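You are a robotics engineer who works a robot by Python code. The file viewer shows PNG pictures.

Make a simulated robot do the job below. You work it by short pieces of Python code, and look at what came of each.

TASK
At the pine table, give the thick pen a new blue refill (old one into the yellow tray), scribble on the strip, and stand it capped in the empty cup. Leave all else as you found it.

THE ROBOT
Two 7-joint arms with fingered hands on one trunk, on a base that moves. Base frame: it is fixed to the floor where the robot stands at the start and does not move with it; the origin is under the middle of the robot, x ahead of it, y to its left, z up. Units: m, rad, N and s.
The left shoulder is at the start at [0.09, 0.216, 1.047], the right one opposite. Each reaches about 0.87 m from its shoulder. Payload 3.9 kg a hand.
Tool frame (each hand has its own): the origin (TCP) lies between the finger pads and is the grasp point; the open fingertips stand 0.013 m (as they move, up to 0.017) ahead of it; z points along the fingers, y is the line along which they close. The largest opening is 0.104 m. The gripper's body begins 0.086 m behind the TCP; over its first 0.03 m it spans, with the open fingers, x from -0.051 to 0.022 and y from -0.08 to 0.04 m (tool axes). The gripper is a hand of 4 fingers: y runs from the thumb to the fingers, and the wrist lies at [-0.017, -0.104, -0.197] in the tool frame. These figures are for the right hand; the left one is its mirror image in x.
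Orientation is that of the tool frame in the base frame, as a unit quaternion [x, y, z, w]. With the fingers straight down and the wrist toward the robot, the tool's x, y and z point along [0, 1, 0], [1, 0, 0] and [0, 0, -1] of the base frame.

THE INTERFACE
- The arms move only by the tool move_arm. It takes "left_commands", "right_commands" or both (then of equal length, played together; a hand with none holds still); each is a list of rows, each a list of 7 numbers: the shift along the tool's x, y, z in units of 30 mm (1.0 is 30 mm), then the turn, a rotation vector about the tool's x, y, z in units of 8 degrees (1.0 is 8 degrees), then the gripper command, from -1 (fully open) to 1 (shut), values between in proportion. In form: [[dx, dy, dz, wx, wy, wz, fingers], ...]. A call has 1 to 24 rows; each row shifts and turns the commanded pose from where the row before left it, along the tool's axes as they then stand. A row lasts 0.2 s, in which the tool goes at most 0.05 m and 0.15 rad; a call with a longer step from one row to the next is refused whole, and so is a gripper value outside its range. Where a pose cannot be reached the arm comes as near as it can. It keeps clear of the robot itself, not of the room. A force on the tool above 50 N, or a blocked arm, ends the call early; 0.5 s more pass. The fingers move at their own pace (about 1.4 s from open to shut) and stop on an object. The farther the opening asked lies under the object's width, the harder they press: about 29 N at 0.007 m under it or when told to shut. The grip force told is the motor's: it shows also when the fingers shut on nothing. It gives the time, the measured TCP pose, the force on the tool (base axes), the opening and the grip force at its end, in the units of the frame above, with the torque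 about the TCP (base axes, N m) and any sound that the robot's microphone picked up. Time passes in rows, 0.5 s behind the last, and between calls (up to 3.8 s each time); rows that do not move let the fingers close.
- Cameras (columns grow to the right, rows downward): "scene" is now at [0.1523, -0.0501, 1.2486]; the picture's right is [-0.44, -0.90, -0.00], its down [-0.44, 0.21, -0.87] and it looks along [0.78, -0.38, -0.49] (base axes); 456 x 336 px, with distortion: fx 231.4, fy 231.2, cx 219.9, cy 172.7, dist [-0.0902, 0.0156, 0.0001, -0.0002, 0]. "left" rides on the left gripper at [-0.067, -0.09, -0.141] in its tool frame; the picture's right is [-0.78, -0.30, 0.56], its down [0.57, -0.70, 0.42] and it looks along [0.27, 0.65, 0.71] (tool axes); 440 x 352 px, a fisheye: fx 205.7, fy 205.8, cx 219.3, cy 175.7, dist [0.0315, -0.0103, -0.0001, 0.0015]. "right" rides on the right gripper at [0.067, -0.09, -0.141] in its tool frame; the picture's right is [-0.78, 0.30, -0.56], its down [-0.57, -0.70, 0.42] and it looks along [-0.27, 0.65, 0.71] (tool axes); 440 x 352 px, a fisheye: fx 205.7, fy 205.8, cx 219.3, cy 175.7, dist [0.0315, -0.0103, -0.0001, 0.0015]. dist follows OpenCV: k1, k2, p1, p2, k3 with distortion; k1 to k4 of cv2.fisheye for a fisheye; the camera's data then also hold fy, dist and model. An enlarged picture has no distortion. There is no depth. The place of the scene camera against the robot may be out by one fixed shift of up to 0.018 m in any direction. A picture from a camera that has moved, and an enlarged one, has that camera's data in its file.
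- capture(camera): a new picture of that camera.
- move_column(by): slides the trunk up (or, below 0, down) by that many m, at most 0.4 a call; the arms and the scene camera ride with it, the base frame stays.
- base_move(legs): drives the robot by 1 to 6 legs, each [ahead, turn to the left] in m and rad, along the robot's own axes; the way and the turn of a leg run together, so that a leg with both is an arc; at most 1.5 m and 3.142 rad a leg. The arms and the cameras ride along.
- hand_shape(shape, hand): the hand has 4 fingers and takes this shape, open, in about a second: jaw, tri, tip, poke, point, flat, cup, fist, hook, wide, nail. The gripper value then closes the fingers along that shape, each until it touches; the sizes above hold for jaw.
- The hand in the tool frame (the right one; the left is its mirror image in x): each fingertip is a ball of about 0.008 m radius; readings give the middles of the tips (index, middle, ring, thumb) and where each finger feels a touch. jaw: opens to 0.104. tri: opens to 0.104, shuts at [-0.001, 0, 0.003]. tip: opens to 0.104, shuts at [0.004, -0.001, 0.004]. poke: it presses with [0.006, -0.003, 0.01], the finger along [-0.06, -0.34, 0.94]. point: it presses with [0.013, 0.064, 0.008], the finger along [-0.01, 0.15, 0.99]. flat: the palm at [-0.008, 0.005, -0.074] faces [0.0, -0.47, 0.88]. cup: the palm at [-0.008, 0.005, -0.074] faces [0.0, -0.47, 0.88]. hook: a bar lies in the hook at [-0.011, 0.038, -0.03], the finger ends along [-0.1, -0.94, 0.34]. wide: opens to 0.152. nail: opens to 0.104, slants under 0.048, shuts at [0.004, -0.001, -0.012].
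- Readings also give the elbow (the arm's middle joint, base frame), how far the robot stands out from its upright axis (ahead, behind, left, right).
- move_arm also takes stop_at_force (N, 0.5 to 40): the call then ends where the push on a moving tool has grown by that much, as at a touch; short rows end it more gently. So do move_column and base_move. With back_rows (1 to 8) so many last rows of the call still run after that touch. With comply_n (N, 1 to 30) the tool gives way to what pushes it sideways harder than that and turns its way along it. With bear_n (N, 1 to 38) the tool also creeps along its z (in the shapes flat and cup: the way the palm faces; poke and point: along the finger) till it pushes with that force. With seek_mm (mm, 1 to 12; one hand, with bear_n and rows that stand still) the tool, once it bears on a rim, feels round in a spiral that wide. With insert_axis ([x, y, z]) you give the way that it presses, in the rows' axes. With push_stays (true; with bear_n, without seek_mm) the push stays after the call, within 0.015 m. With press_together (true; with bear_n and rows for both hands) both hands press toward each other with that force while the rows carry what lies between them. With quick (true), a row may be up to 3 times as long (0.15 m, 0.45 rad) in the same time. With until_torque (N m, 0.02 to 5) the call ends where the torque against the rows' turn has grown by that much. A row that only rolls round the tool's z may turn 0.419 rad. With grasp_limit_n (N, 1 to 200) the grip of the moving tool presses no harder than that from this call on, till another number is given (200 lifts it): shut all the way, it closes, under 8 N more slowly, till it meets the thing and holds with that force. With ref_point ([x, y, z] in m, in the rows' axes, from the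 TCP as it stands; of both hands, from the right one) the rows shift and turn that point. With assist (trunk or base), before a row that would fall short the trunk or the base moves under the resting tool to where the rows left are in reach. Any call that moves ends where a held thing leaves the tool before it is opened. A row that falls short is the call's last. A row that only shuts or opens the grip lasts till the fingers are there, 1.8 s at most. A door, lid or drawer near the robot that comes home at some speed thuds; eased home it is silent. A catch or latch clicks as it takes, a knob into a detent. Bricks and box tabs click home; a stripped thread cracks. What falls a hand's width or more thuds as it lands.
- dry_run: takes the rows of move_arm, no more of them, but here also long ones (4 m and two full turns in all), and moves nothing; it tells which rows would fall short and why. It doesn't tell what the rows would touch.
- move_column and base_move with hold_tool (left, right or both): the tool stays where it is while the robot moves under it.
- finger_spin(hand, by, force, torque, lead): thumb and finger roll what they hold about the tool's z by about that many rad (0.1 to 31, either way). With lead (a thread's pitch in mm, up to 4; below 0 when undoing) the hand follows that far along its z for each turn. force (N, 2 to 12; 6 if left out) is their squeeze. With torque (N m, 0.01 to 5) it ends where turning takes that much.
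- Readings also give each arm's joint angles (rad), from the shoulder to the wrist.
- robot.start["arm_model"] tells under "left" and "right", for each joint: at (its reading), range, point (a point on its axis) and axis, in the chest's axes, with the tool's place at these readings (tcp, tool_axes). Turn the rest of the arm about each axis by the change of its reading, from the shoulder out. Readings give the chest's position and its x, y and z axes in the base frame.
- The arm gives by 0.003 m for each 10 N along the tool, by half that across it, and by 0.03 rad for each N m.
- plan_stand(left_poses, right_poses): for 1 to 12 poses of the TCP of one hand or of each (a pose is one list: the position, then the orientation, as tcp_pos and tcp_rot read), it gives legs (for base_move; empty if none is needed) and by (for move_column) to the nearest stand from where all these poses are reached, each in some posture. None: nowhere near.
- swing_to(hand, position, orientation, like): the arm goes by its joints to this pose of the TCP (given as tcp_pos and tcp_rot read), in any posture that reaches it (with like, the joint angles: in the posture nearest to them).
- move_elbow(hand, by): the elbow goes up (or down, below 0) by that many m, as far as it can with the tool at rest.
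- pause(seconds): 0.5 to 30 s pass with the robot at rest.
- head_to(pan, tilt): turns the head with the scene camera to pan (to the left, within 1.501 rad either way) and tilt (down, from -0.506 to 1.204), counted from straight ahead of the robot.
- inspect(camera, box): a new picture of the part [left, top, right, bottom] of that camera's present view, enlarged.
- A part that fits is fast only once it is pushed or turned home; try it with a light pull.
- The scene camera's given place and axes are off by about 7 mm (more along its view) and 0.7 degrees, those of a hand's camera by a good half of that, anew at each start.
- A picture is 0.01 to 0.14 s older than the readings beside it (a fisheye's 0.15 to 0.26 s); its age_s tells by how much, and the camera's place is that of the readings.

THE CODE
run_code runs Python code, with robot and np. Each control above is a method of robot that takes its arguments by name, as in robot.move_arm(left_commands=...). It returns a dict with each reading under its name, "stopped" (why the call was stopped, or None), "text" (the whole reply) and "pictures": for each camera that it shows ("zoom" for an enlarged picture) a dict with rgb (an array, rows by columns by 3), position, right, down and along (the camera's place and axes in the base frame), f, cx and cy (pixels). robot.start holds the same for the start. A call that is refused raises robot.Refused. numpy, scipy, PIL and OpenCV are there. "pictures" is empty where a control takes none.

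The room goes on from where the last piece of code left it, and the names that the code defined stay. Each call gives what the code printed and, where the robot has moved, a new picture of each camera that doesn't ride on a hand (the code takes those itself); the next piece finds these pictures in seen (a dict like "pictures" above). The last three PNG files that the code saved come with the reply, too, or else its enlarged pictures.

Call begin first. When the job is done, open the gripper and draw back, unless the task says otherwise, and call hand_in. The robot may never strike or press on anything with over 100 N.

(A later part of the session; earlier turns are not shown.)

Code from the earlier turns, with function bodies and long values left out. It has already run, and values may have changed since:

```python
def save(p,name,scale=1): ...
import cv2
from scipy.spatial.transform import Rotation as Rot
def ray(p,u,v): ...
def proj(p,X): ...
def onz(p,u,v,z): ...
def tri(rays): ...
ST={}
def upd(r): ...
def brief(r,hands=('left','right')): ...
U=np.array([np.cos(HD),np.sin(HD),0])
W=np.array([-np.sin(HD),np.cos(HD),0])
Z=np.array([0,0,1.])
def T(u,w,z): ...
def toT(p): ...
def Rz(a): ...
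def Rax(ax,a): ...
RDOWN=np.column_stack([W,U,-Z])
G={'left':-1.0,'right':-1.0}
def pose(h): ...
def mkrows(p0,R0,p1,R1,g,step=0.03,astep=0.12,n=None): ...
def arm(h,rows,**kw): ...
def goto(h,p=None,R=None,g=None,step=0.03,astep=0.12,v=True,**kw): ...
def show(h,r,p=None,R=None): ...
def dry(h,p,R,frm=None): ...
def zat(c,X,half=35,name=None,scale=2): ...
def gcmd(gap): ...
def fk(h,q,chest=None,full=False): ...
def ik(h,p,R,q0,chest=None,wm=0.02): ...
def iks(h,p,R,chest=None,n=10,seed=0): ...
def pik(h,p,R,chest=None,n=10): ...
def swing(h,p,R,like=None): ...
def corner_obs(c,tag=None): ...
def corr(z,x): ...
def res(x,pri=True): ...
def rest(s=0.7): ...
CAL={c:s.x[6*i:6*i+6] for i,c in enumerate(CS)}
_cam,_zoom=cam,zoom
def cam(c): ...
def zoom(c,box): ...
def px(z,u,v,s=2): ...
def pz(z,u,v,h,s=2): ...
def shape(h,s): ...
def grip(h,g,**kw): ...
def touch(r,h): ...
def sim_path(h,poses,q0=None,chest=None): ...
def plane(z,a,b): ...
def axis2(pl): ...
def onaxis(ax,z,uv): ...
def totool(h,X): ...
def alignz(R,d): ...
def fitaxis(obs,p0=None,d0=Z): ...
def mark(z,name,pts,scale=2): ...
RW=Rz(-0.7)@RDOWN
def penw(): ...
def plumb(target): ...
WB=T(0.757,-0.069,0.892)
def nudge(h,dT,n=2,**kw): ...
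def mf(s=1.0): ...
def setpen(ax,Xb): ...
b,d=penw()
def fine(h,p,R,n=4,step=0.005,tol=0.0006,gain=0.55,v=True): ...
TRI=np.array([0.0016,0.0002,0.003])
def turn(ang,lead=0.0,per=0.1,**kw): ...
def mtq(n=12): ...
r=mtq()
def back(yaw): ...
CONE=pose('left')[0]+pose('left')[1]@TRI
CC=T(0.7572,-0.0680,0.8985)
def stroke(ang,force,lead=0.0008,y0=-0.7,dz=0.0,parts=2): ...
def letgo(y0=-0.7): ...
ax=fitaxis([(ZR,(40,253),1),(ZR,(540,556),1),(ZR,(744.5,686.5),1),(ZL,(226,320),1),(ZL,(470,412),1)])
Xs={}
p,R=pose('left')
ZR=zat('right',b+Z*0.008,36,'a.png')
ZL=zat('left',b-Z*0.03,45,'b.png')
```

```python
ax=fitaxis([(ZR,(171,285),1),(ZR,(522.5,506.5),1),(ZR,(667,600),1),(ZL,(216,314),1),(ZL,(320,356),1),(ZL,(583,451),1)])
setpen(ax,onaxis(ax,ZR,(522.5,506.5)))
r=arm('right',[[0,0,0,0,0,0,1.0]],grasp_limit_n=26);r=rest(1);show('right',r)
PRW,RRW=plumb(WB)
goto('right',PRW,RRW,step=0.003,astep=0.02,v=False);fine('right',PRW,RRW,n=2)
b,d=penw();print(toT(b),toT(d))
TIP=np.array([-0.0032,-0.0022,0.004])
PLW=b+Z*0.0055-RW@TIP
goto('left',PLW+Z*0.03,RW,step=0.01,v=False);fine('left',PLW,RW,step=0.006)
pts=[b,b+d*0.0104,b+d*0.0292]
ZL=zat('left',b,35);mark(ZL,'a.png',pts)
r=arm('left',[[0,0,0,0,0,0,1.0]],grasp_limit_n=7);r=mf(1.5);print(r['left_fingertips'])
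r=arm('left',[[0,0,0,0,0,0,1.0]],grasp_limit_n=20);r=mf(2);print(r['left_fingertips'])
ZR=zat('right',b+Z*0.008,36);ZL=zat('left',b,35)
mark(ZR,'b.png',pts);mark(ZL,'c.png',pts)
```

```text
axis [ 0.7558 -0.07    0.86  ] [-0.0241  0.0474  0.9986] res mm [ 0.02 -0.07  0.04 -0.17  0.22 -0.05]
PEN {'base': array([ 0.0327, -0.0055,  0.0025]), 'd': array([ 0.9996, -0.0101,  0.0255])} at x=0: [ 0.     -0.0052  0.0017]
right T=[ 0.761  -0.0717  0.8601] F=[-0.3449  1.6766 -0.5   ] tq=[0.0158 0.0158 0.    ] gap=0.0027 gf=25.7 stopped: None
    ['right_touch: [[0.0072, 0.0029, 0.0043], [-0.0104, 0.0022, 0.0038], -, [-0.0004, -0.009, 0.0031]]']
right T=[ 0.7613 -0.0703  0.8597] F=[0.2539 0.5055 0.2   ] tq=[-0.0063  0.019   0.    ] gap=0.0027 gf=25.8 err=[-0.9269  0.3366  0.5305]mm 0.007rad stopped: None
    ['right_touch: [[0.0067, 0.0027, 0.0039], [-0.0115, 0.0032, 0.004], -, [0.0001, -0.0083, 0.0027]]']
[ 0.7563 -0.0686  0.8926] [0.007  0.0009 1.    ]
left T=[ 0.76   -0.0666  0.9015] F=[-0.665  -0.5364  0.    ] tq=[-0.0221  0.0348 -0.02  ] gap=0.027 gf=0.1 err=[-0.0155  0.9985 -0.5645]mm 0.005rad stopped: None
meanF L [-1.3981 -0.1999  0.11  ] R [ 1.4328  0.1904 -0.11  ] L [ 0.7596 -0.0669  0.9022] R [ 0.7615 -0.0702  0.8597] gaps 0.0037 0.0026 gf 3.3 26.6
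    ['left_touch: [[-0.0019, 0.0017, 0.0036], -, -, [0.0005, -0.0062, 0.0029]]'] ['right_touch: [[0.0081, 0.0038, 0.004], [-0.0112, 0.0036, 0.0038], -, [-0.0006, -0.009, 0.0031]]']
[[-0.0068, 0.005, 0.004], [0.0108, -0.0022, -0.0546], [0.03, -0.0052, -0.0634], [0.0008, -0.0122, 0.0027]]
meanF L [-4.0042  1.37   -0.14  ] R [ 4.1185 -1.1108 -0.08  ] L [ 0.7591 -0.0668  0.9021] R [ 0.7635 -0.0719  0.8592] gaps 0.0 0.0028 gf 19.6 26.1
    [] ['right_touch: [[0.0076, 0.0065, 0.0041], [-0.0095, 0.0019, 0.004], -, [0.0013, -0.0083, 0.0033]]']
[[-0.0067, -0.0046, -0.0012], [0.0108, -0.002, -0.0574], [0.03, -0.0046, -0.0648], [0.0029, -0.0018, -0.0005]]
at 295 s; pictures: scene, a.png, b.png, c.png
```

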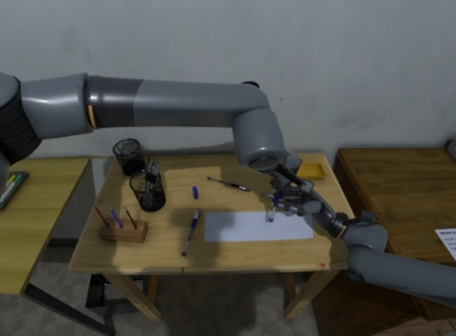

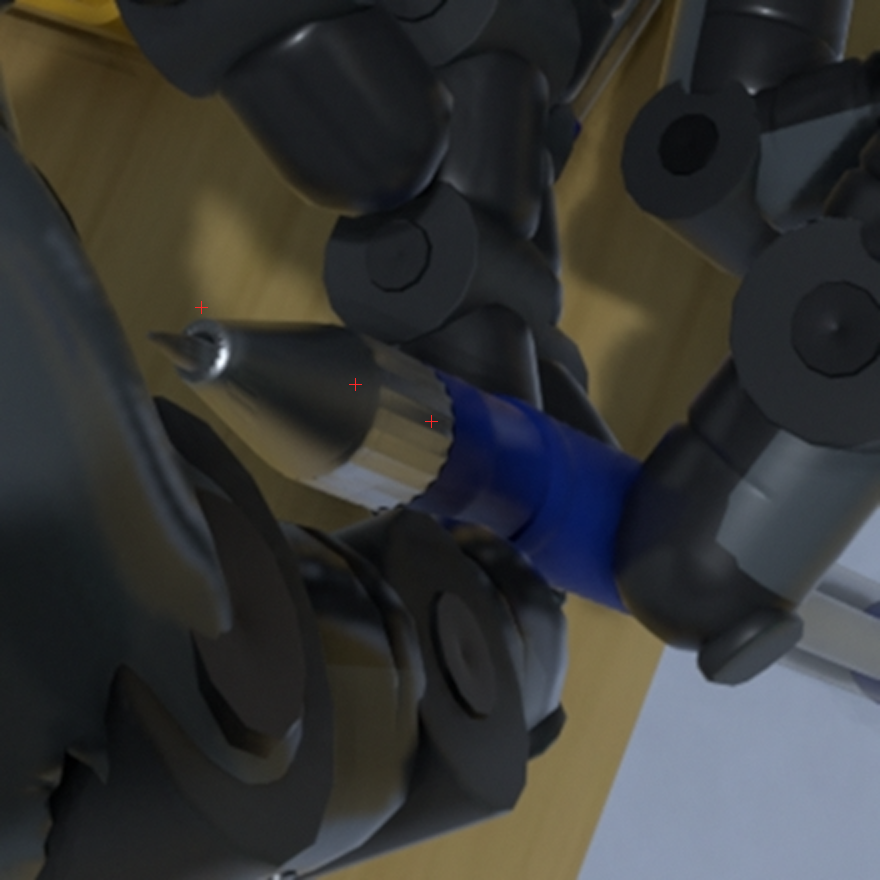

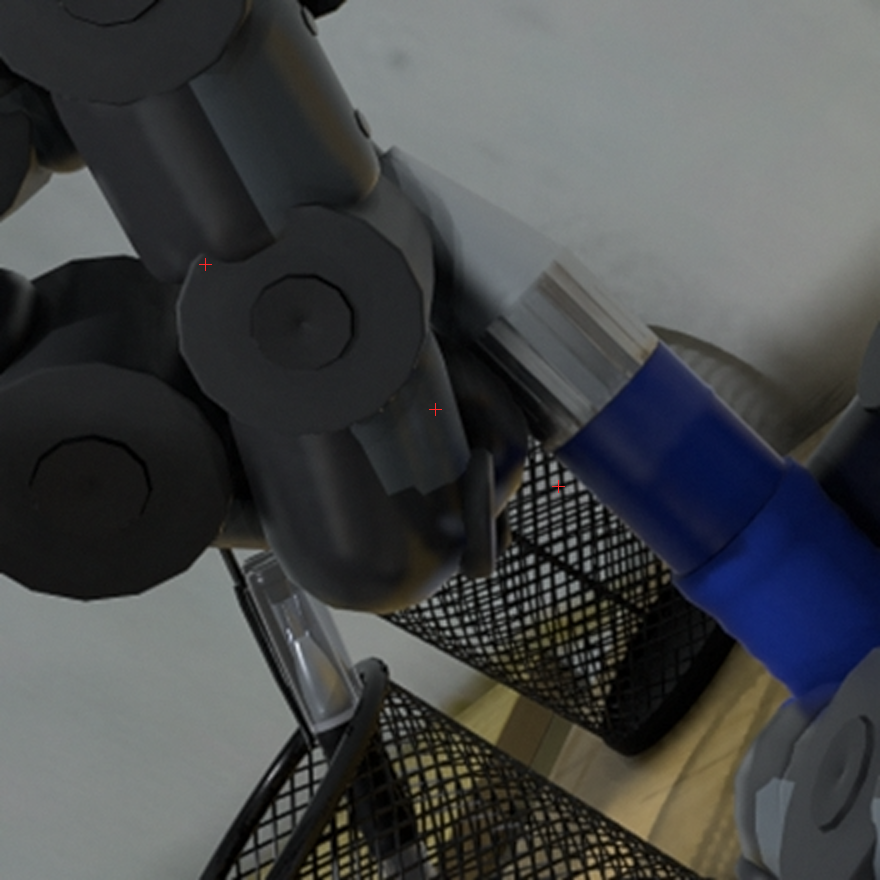

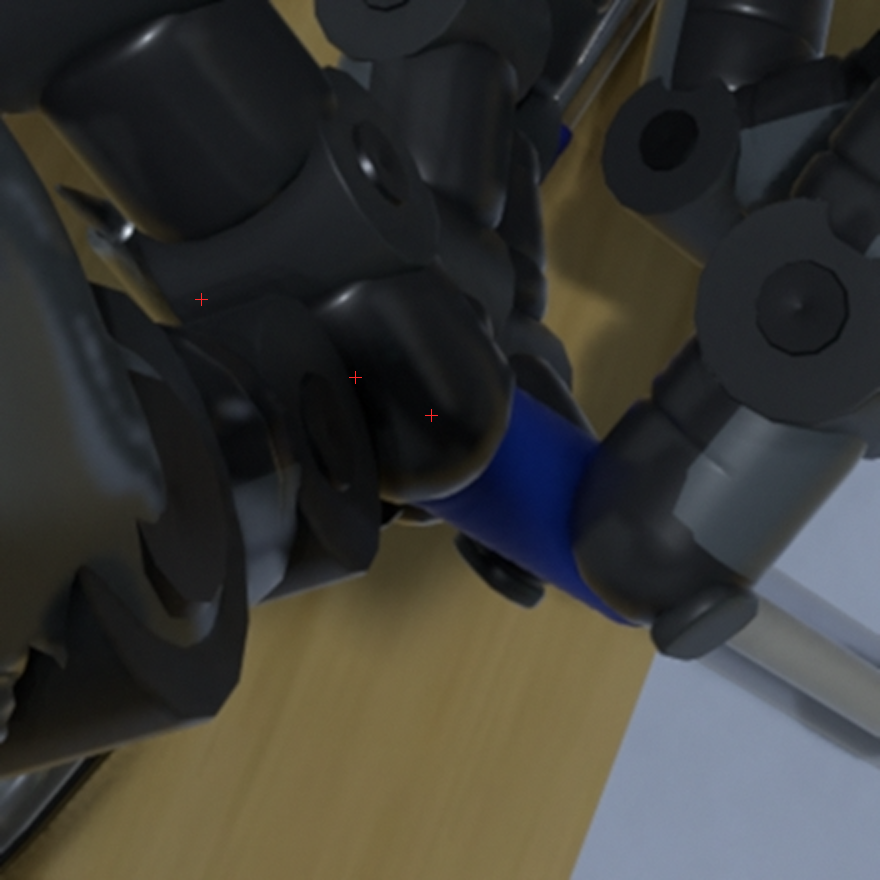

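```python
r=arm('left',[[0,0,0,0,0,0,1.0]]*3,grasp_limit_n=5)
r=arm('left',[[0,0,0,0,0,0,gcmd(g)] for g in np.linspace(0.0,0.036,10)]);r=mf(1.5);print(r['right_fingertips'])
ZR=zat('right',b+Z*0.008,36);ZL=zat('left',b,35)
mark(ZR,'b.png',pts);mark(ZL,'c.png',pts)
```

```text
meanF L [-0.0098 -0.1613  0.28  ] R [-0.0598  0.1487  0.04  ] L [ 0.7593 -0.0669  0.9019] R [ 0.7626 -0.0709  0.8597] gaps 0.036 0.0035 gf 0.0 26.1
    [] ['right_touch: [[0.0083, 0.003, 0.0039], [-0.0105, 0.0003, 0.0019], -, [0.0007, -0.0099, 0.0023]]']
[[0.0068, 0.007, 0.0039], [-0.0108, 0.0065, 0.0031], [-0.0303, -0.0045, -0.064], [0.001, -0.0157, 0.0029]]
at 300 s; pictures: scene, b.png, c.png
```

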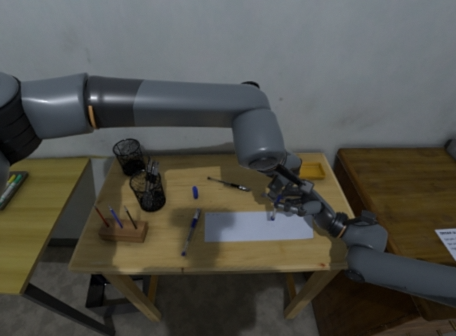

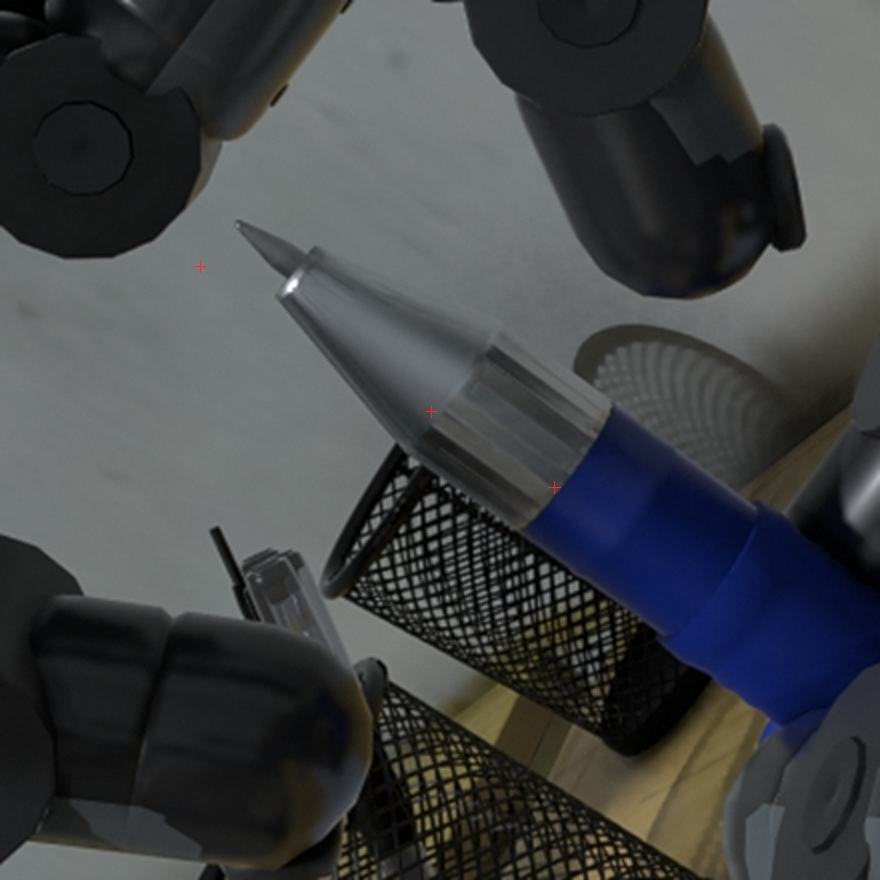

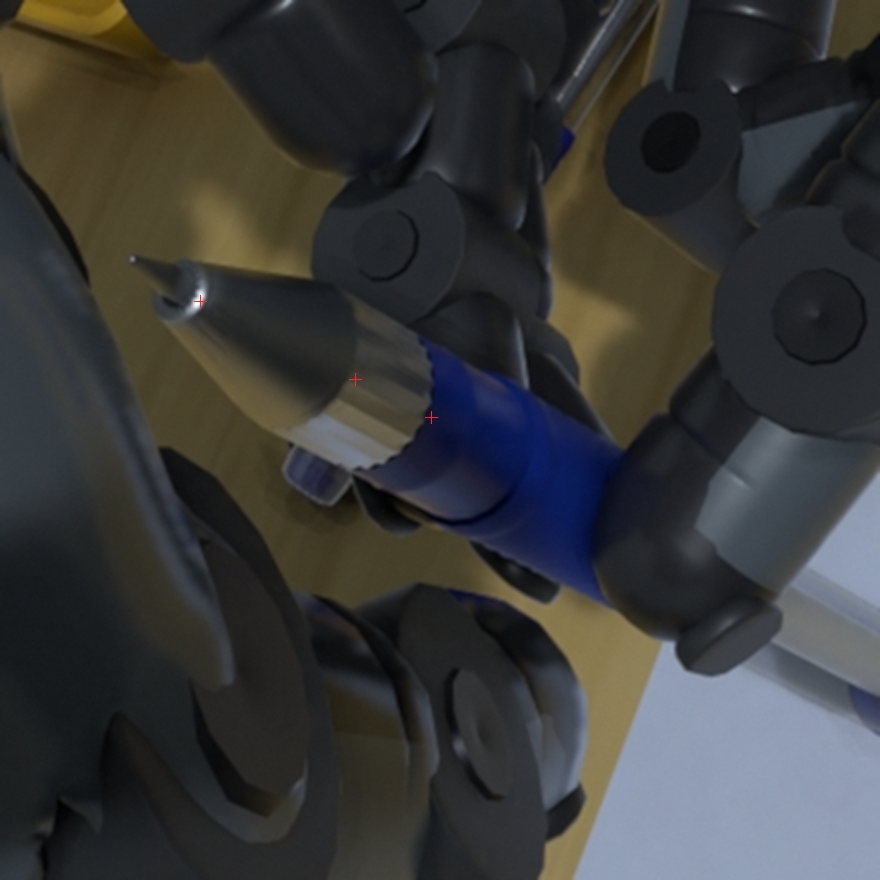

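```python
RLUP=np.column_stack([-Z,U,-W])
def RS(yaw): return Rz(yaw)@RLUP@Rz(-0.29)
SIDE=np.array([-0.0038,-0.001,0.003])
p,R=pose('left');goto('left',p+Z*0.07,R,step=0.015,v=False)
c=WB+Z*0.0055
def lerp(p0,R0,p1,R1,n):
    rv=Rot.from_matrix(R0.T@R1).as_rotvec()
    return [(p0+(p1-p0)*t,R0@Rot.from_rotvec(rv*t).as_matrix()) for t in np.linspace(0,1,n+1)[1:]]
pm=T(0.76,0.02,0.97)
q=sim_path('left',lerp(*pose('left'),pm,RS(0.0),5)+[(c-RS(y)@SIDE,RS(y)) for y in(0,-0.4,0,0.4,0.8)])
print([toT(x) for x in fk('left',q,full=True)[2]])
dry('left',pm,RS(0.0));
```

```text
[ 1.63  0.86 -1.42  1.75 -1.66  0.76 -2.24] e 0.000 m 0.76
   [ 1.43  1.   -1.34  1.84 -1.65  0.57 -2.09] e 0.000 m 0.67
   [ 1.23  1.1  -1.27  1.91 -1.64  0.36 -1.93] e 0.000 m 0.61
   [ 0.99  1.14 -1.16  1.96 -1.73  0.17 -1.69] e 0.000 m 0.55
   [ 1.01  1.19 -1.42  2.01 -1.3  -0.25 -1.87] e 0.000 m 0.51
   [ 1.06  0.82 -1.63  1.78 -1.13 -0.46 -2.08] e 0.000 m 0.74
   [ 1.49  0.73 -1.91  1.52 -2.1  -0.54 -0.82] e 0.000 m 0.66
   [ 1.06  0.82 -1.63  1.78 -1.13 -0.46 -2.08] e 0.000 m 0.74
   [ 1.19  0.65 -1.87  1.93 -0.6  -1.14 -2.38] e 0.000 m 0.58
   [ 1.09  0.39 -1.79  1.85 -0.41 -1.64 -2.51] e 0.000 m 0.36
[array([0.3293, 0.2197, 1.1193]), array([0.3475, 0.2858, 1.1298]), array([0.424 , 0.3049, 1.0936]), array([0.6018, 0.3236, 0.9941]), array([0.5973, 0.2259, 0.9375]), array([ 0.5408, -0.0053,  0.9073]), array([ 0.5944, -0.0131,  0.8979])]
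every row is in reach
left fingertips at the last pose, as now bent (base frame): [[0.751, -0.232, 0.971], [0.736, -0.174, 0.96], [0.73, -0.164, 0.943], [0.702, -0.215, 0.977]]
at 302 s; pictures: scene
```

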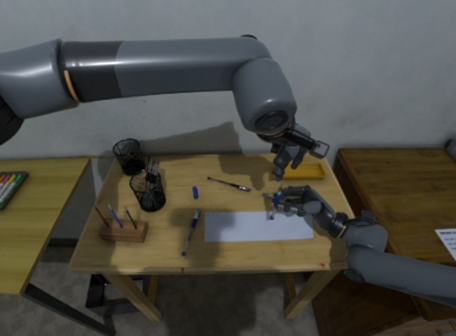

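```python
goto('left',pm,RS(0.0),astep=0.13,g=gcmd(0.028))
goto('left',c-RS(0)@SIDE+W*0.045,RS(0),step=0.015);r=rest(1);print(r['left_joint angles'],toT(np.array(r['left_elbow'])))
ZR=zat('right',b+Z*0.008,36,'a.png');ZL=zat('left',b-Z*0.03,70,'b.png')
```

```text
left T=[0.7612 0.021  0.969 ] F=[ 0.1589  0.4741 -0.2   ] tq=[ 0.0063 -0.019  -0.01  ] gap=0.0299 gf=0.0 err=[ 1.2298  1.0248 -1.    ]mm 0.001rad stopped: None
    ["left joints allow a turn about the tool's z of: [2.793, -6.283]"]
left T=[ 0.7555 -0.0225  0.8925] F=[ 0.0944 -0.2848  0.3   ] tq=[ 0.0221 -0.0032  0.03  ] gap=0.0299 gf=0.0 err=[-1.3468 -1.4783 -1.0727]mm 0.003rad stopped: None
    ["left joints allow a turn about the tool's z of: [2.793, -6.283]"]
[0.501, 0.817, -0.899, 1.848, -2.175, 0.101, -1.414] [0.4802 0.4715 0.9485]
at 308 s; pictures: scene, a.png, b.png
```

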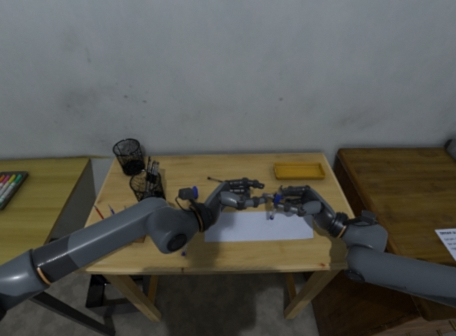

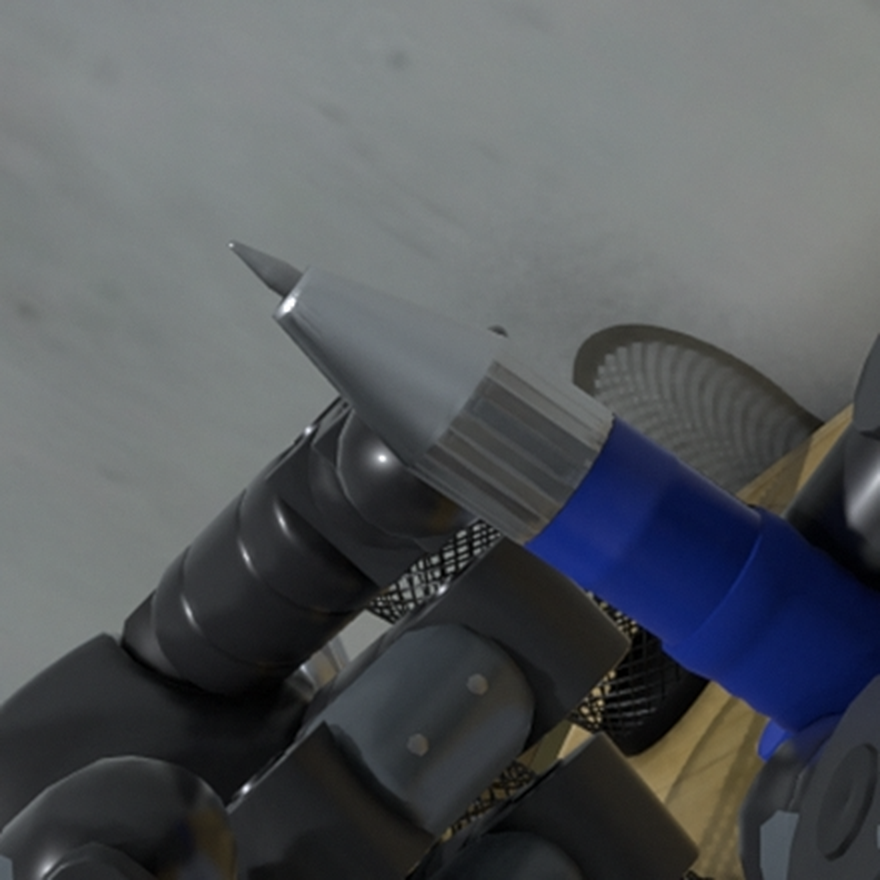

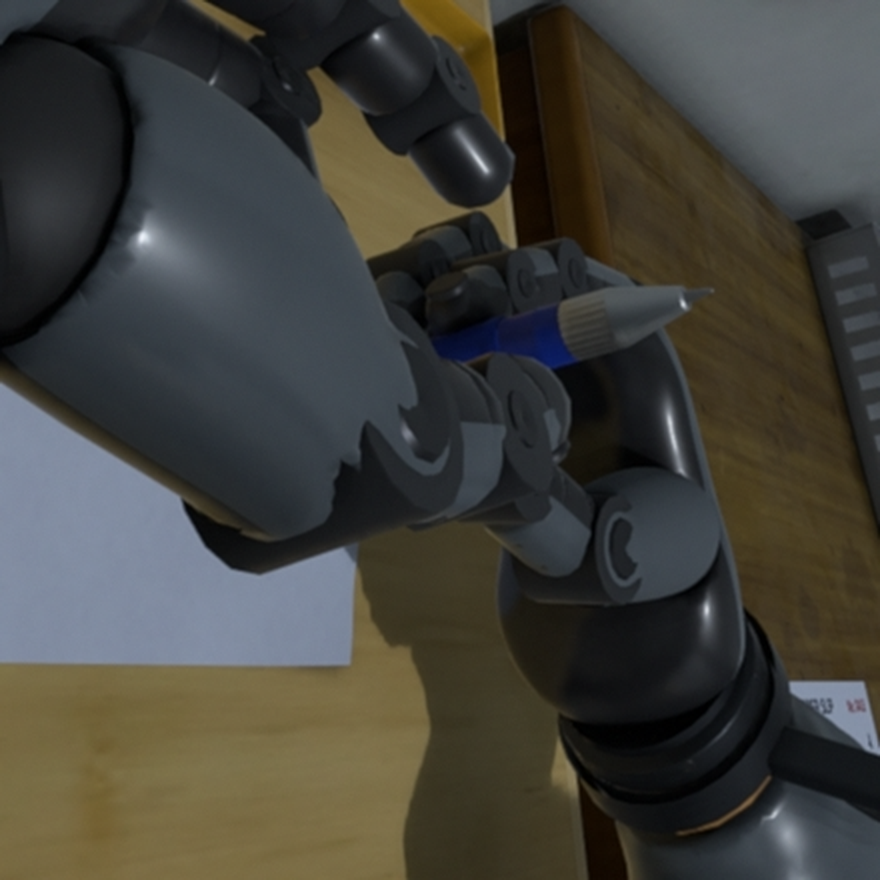

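```python
ax=fitaxis([(ZR,(231,244),1),(ZR,(568,480.5),1),(ZR,(709.5,575),1),(ZL,(713,291),1),(ZL,(568,332),1)])
setpen(ax,onaxis(ax,ZR,(568,480.5)));print(toT(onaxis(ax,ZR,(568,480.5))),toT(onaxis(ax,ZL,(568,332))))
PRW,RRW=plumb(WB)
goto('right',PRW,RRW,step=0.003,astep=0.02,v=False);fine('right',PRW,RRW,n=2)
b,d=penw();print(toT(b),toT(d))
c=b+Z*0.005;Y0=-0.15
goto('left',c-RS(Y0)@SIDE+W*0.02,RS(Y0),step=0.01,v=False);fine('left',c-RS(Y0)@SIDE,RS(Y0));rest()
pts=[b,b+d*0.0104,b+d*0.0292]
ZR=zat('right',b+Z*0.008,36);ZL=zat('left',b+Z*0.008,36)
mark(ZR,'a.png',pts);mark(ZL,'b.png',pts);print(ST['left_fingertips'])
```

```text
axis [ 0.7582 -0.0643  0.86  ] [ 0.0249 -0.0534  0.9983] res mm [-0.04  0.13 -0.09 -0.    0.  ]
PEN {'base': array([ 0.0315, -0.0039,  0.006 ]), 'd': array([ 0.9997,  0.013 , -0.019 ])} at x=0: [ 0.     -0.0043  0.0066]
[ 0.759  -0.0659  0.8914] [ 0.7591 -0.0661  0.8938]
right T=[ 0.7617 -0.0764  0.8601] F=[0.  0.  0.9] tq=[-0.0443  0.0064  0.02  ] gap=0.0031 gf=26.3 err=[ 0.3339 -0.8244 -0.5763]mm 0.006rad stopped: None
    ['right_touch: [[0.0073, 0.0023, 0.0041], [-0.0114, 0.0029, 0.0042], -, [0.0002, -0.0105, 0.0032]]']
[ 0.7573 -0.0696  0.8914] [-0.0002  0.0063  1.    ]
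left T=[ 0.7552 -0.0676  0.8931] F=[0.8223 0.0618 0.3   ] tq=[-0.0158  0.0158  0.03  ] gap=0.0299 gf=0.0 err=[-2.4659 -0.935   0.646 ]mm 0.003rad stopped: None
[[-0.0089, 0.0214, 0.0044], [0.0108, -0.0045, -0.047], [0.03, -0.007, -0.0541], [0.0002, -0.0223, 0.0039]]
at 319 s; pictures: scene, a.png, b.png
```

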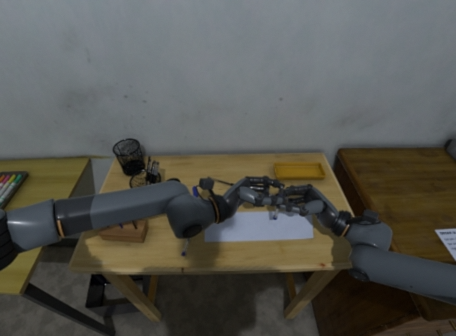

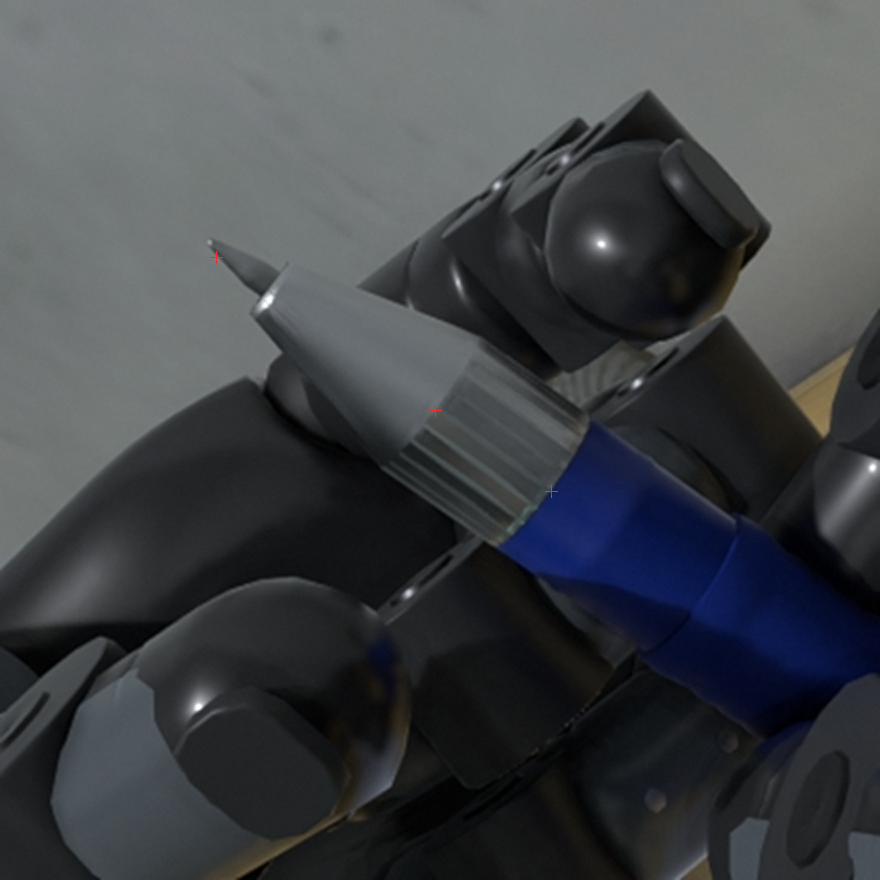

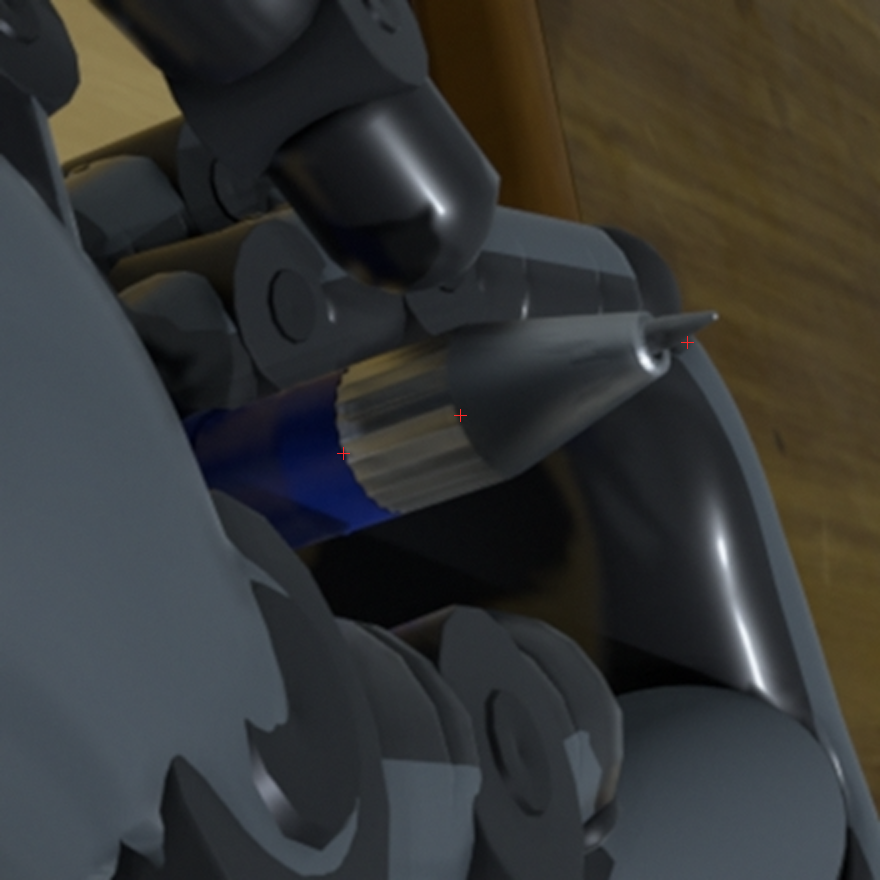

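```python
I,e1=tri([px(ZR,645,240),px(ZL,405,195)]);Th,e2=tri([px(ZR,298,690),px(ZL,515,715)]);Bc,e3=tri([px(ZR,490,444),px(ZL,428,420)])
print('index',totool('left',I),e1,'thumb',totool('left',Th),e2,'band',totool('left',Bc),e3)
print('band - mid (T)',toT(Bc-(I+Th)/2)*1000,' line dir',toT(I-Th))
print('band in right',totool('right',Bc))
for k in range(3):
    p0=pose('left')[0];nudge('left',(0.0006,0,0),n=1);rest(0.6);print(toT(pose('left')[0]-p0)*1000)
```

```text
index [-0.0098  0.021   0.0044] [0.0008179679707384712, 0.0008179679707385541] thumb [-0.0018 -0.0212  0.0056] [0.0013830809433102711, 0.0013830809433105949] band [-0.0054  0.0013  0.0027] [0.000802416897986182, 0.000802416897986298]
band - mid (T) [ 1.5154  2.0756 -0.7857]  line dir [ 0.0424 -0.0052 -0.0044]
band in right [ 0.0378 -0.0033  0.0046]
[ 3.4178  1.4487 -0.5   ]
[-0.7285 -0.6628 -0.5   ]
[1.4244 0.7881 0.    ]
at 323 s; pictures: scene
```

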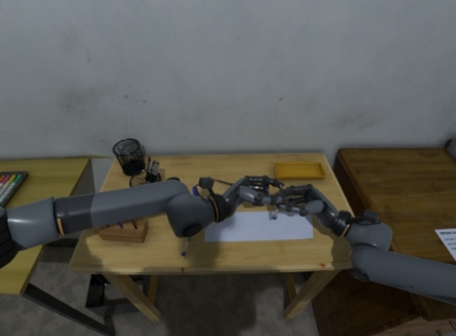

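```python
pref=pose('left')[0]
for k in range(4):
    nudge('left',(0,0,0),n=2);a=pose('left')[0];rest(0.6);print('zero',toT(a-pref)*1000,toT(pose('left')[0]-pref)*1000,ST['left_joint angles'])
for k in range(5):
    nudge('left',(-0.0004,0,0),n=1);a=pose('left')[0];rest(0.6);print('-0.4',toT(a-pref)*1000,toT(pose('left')[0]-pref)*1000,ST['left_joint angles'])
for k in range(3):
    rest(1.0);print('rest',toT(pose('left')[0]-pref)*1000)
print(toT(pose('left')[0]-(c-RS(Y0)@SIDE))*1000)
```

```text
zero [0. 0. 0.] [-0.0315  0.0949  0.    ] [0.932, 0.82, -1.304, 1.696, -2.089, -0.101, -1.234]
zero [-0.0315  0.0949  0.    ] [-0.0315  0.0949  0.    ] [0.932, 0.82, -1.304, 1.696, -2.089, -0.101, -1.234]
zero [-0.0315  0.0949  0.    ] [-0.0315  0.0949  0.    ] [0.932, 0.82, -1.304, 1.696, -2.089, -0.101, -1.234]
zero [-0.0315  0.0949  0.    ] [-0.0315  0.0949  0.    ] [0.932, 0.82, -1.304, 1.696, -2.089, -0.101, -1.234]
-0.4 [-0.3168 -0.3157  0.3   ] [-0.2853 -0.4106  0.3   ] [0.93, 0.82, -1.3, 1.698, -2.089, -0.099, -1.236]
-0.4 [-1.6761 -0.0287  0.6   ] [-1.8659 -0.0916  0.5   ] [0.927, 0.82, -1.297, 1.7, -2.089, -0.098, -1.239]
-0.4 [-1.8659 -0.0916  0.5   ] [-1.8659 -0.0916  0.4   ] [0.927, 0.82, -1.297, 1.7, -2.089, -0.098, -1.239]
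-0.4 [-1.8024  0.0348  0.5   ] [-1.8024  0.0348  0.4   ] [0.927, 0.82, -1.297, 1.7, -2.089, -0.098, -1.239]
-0.4 [-1.2025 -0.5039  0.2   ] [-1.3924 -0.5668  0.1   ] [0.922, 0.82, -1.293, 1.703, -2.089, -0.094, -1.243]
rest [-1.2975 -0.5353  0.1   ]
rest [-1.2975 -0.5353  0.1   ]
rest [-1.2975 -0.5353  0.1   ]
[ 0.4453  0.1351 -0.354 ]
at 336 s; pictures: scene
```

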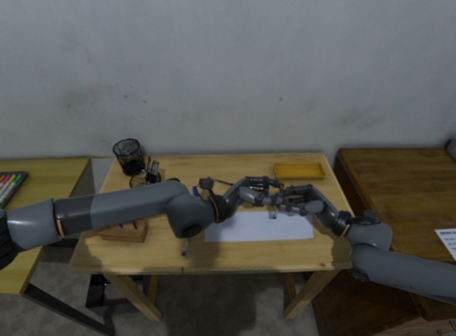

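```python
u0,v0=proj(cam('left'),b+Z*0.02);box=[u0-18,v0-18,u0+18,v0+18]
def gray(z): return cv2.cvtColor(z['rgb'],cv2.COLOR_RGB2GRAY).astype(np.float32)
z0=zoom('left',box);g0=gray(z0)
uv=proj(z0,b+Z*0.021).astype(int);tm=g0[uv[1]-45:uv[1]+15,uv[0]-50:uv[0]+75];o0=np.array([uv[0]-50,uv[1]-45])
pref=pose('left')[0];Xp=b+Z*0.021
for k in range(8):
    nudge('left',((0.0005 if k<4 else -0.0005),0,0),n=1);rest(0.8)
    z=zoom('left',box);m=cv2.matchTemplate(gray(z),tm,cv2.TM_CCOEFF_NORMED);_,mx,_,loc=cv2.minMaxLoc(m)
    print(k,'reading',toT(pose('left')[0]-pref)*1000,'px seen',np.array(loc)-o0,'px by readings',np.round(proj(z,Xp)-proj(z0,Xp),1),round(mx,2))
print('px per mm U',proj(z0,Xp-U*0.001)-proj(z0,Xp))
save(z,'a.png')
```

```text
0 reading [0. 0. 0.] px seen [0 0] px by readings [0. 0.] 1.0
1 reading [-0.1269 -0.2528 -0.4   ] px seen [ 3 10] px by readings [6.9 9.5] 0.99
2 reading [-0.1269 -0.2528 -0.4   ] px seen [ 3 10] px by readings [7.  9.5] 0.99
3 reading [ 1.7384 -0.4774  0.8   ] px seen [ 6 20] px by readings [11.8 13.7] 0.97
4 reading [ 0.2522 -0.4432 -0.2   ] px seen [ 6 11] px by readings [5.2 9.9] 0.98
5 reading [-0.6656 -0.8527  1.8   ] px seen [-3  6] px by readings [3.6 9. ] 0.99
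6 reading [-0.6656 -0.8527  1.8   ] px seen [-3  6] px by readings [3.6 8.9] 0.99
7 reading [-0.6016 -0.41    0.2   ] px seen [-4 -3] px by readings [-3.9  7.1] 0.99
px per mm U [1.8475 9.3121]
at 345 s; pictures: scene, a.png
```

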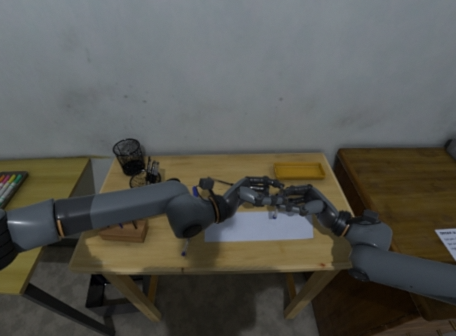

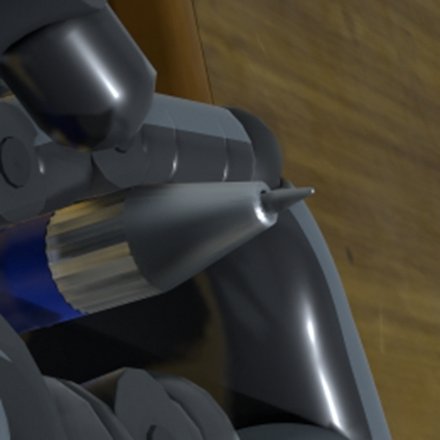

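```python
def rpose(h): return np.array(ST[h+'_tcp_pos'],float),Rot.from_quat(ST[h+'_tcp_rot']).as_matrix()
EST={h:[*rpose(h),1,rpose(h)[0]] for h in('left','right')}
def pose(h): return EST[h][0].copy(),EST[h][1].copy()
def reset(h): EST[h]=[*rpose(h),1,rpose(h)[0]]
def fuse(h,floor=0.2):
    p,R=rpose(h);E=EST[h]
    if np.linalg.norm(p-E[3])<0.00035: return
    if np.linalg.norm(p-E[0])>0.006: print('  (reset',h,toT(p-E[0])*1000,')');reset(h);return
    if np.linalg.norm(ST[h+'_contact_force'])>2.2: return
    E[2]+=1;a=max(1/E[2],floor);E[0]=E[0]+a*(p-E[0]);E[1]=E[1]@Rot.from_rotvec(a*Rot.from_matrix(E[1].T@R).as_rotvec()).as_matrix();E[3]=p
def advance(h,rows,ref=None):
    p,R=EST[h][:2];ref=np.zeros(3) if ref is None else np.array(ref)
    for row in rows:
        q=p+R@ref+R@(np.array(row[:3])*0.03);R=R@Rot.from_rotvec(np.array(row[3:6])*np.radians(8)).as_matrix();p=q-R@ref
    EST[h][0],EST[h][1]=p,R
def arm(h,rows,**kw):
    r=upd(robot.move_arm(**{h+'_commands':rows},**kw));G[h]=rows[-1][6]
    if r['stopped'] or 'out of reach' in r['text'] or 'bear_n' in kw or 'comply_n' in kw: reset(h)
    else: advance(h,rows,kw.get('ref_point'))
    return r
def rest(s=0.7):
    r=upd(robot.pause(seconds=s))
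    for h in EST: fuse(h)
    return r
def refit(z,c):
    if c=='scene': return z
    p,R=rpose(c);p2,R2=pose(c);D=R2@R.T;z=dict(z);z['position']=p2+D@(z['position']-p)
    for k in('right','down','along'): z[k]=D@z[k]
    return z
def cam(c): return refit(corr(_cam(c),CAL[c]),c)
def zoom(c,box): return refit(corr(_zoom(c,box),CAL[c]),c)
def settle(h,n=4,amp=0.0012):
    for k in range(n):
        nudge(h,(0,0,amp*(1 if k%2==0 else -1)),n=1);rest(0.5)
settle('left',6);settle('right',6)
b,d=penw();c=b+Z*0.005
print('left',toT(pose('left')[0]),'right',toT(pose('right')[0]),'b',toT(b),toT(d))
goto('left',c-RS(Y0)@SIDE,RS(Y0));rest()
pts=[b,b+d*0.0104,b+d*0.0292]
ZR=zat('right',b+Z*0.008,36);ZL=zat('left',b+Z*0.008,36)
mark(ZR,'a.png',pts);mark(ZL,'b.png',pts);print(ST['left_fingertips'])
```

```text
left [ 0.757  -0.0671  0.8926] right [ 0.7613 -0.0761  0.8599] b [ 0.757  -0.0693  0.8912] [-0.0002  0.0063  1.    ]
left T=[ 0.7573 -0.0663  0.8923] F=[0.4432 0.2522 0.1   ] tq=[ 0.0031 -0.0095  0.    ] gap=0.0299 gf=0.0 err=[0. 0. 0.]mm 0.000rad stopped: None
    ["left joints allow a turn about the tool's z of: [2.793, -0.524]"]
[[-0.0089, 0.0214, 0.0044], [0.0108, -0.0045, -0.047], [0.03, -0.007, -0.0541], [0.0002, -0.0223, 0.0039]]
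at 359 s; pictures: scene, a.png, b.png
```

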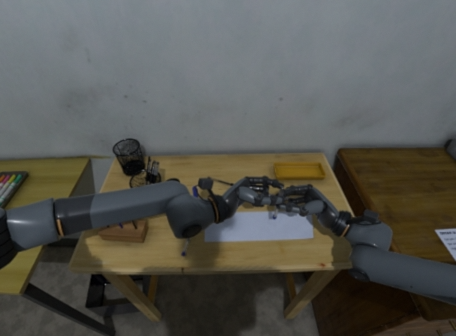

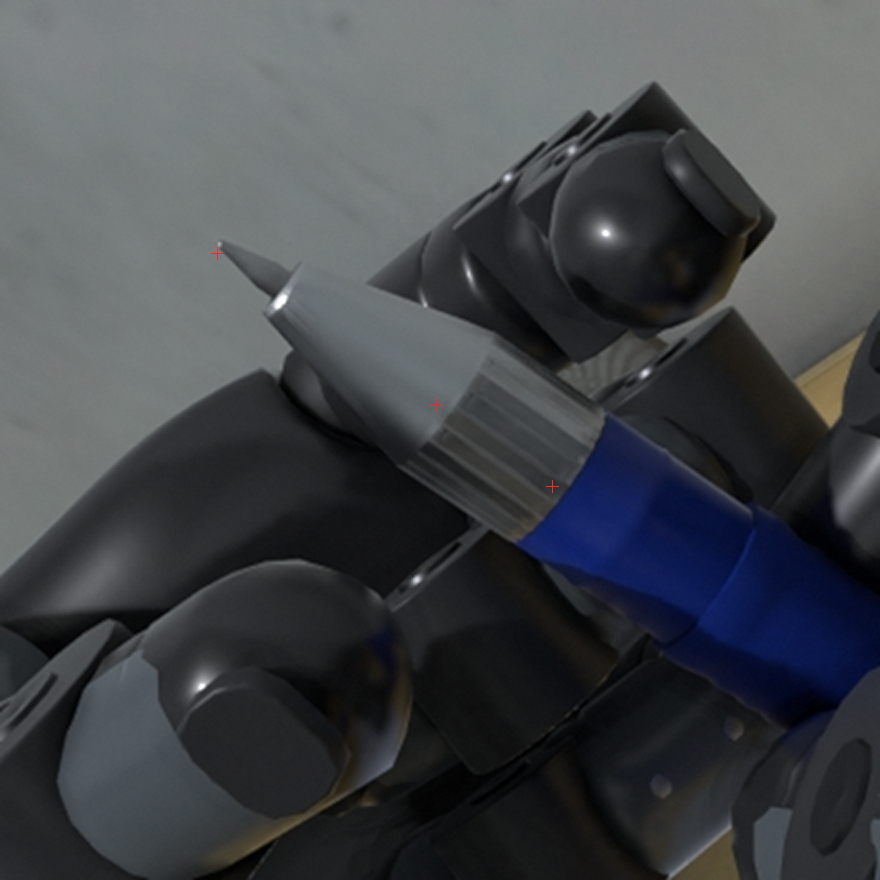

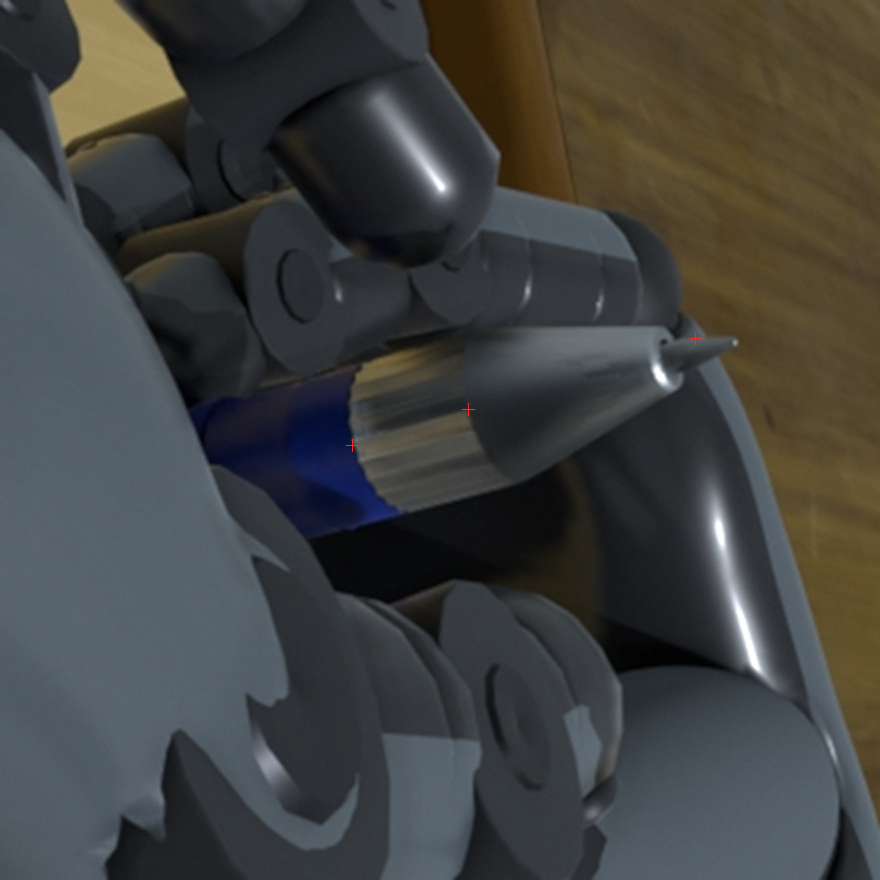

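```python
I,e1=tri([px(ZR,648,230),px(ZL,405,172)]);Th,e2=tri([px(ZR,300,672),px(ZL,515,690)]);Bc,e3=tri([px(ZR,504,440),px(ZL,441,421)])
print('index',totool('left',I),e1,'thumb',totool('left',Th),e2,'band',totool('left',Bc),e3)
off=toT(Bc-(I+Th)/2);print('band - mid (T)',off*1000,' line dir',toT(I-Th))
nudge('left',(off[0],off[1]-0.0007,off[2]),n=1);rest()
r=arm('left',[[0,0,0,0,0,0,1.0]],grasp_limit_n=7);r=mf(1.5);print(r['left_fingertips'])
ZR=zat('right',b+Z*0.008,36);ZL=zat('left',b+Z*0.008,36)
mark(ZR,'a.png',pts);mark(ZL,'b.png',pts)
```

```text
index [-0.0099  0.0198  0.0045] [0.0008734644296526434, 0.0008734644296529283] thumb [-0.0021 -0.0224  0.0057] [0.0012952637587353483, 0.001295263758735425] band [-0.0047 -0.0008  0.0053] [0.0008242241651863452, 0.000824224165186422]
band - mid (T) [ 0.0529 -0.2676 -1.3622]  line dir [ 0.0423 -0.0052 -0.0046]
meanF L [-0.1389  0.1331  0.83  ] R [-0.2059 -0.1736 -0.95  ] L [ 0.7571 -0.0675  0.8911] R [ 0.7613 -0.0761  0.8599] gaps 0.0099 0.0025 gf 7.0 26.6
    ['left_touch: [[-0.0056, 0.0065, 0.0048], -, -, [-0.0023, -0.0045, 0.0025]]'] ['right_touch: [[0.0071, 0.0033, 0.0042], [-0.0107, 0.0024, 0.0036], -, [-0.0001, -0.009, 0.003]]']
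[[-0.0075, 0.011, 0.0042], [0.0108, -0.0026, -0.0573], [0.0291, -0.0051, -0.0643], [-0.0006, -0.011, 0.0017]]
at 363 s; pictures: scene, a.png, b.png
```

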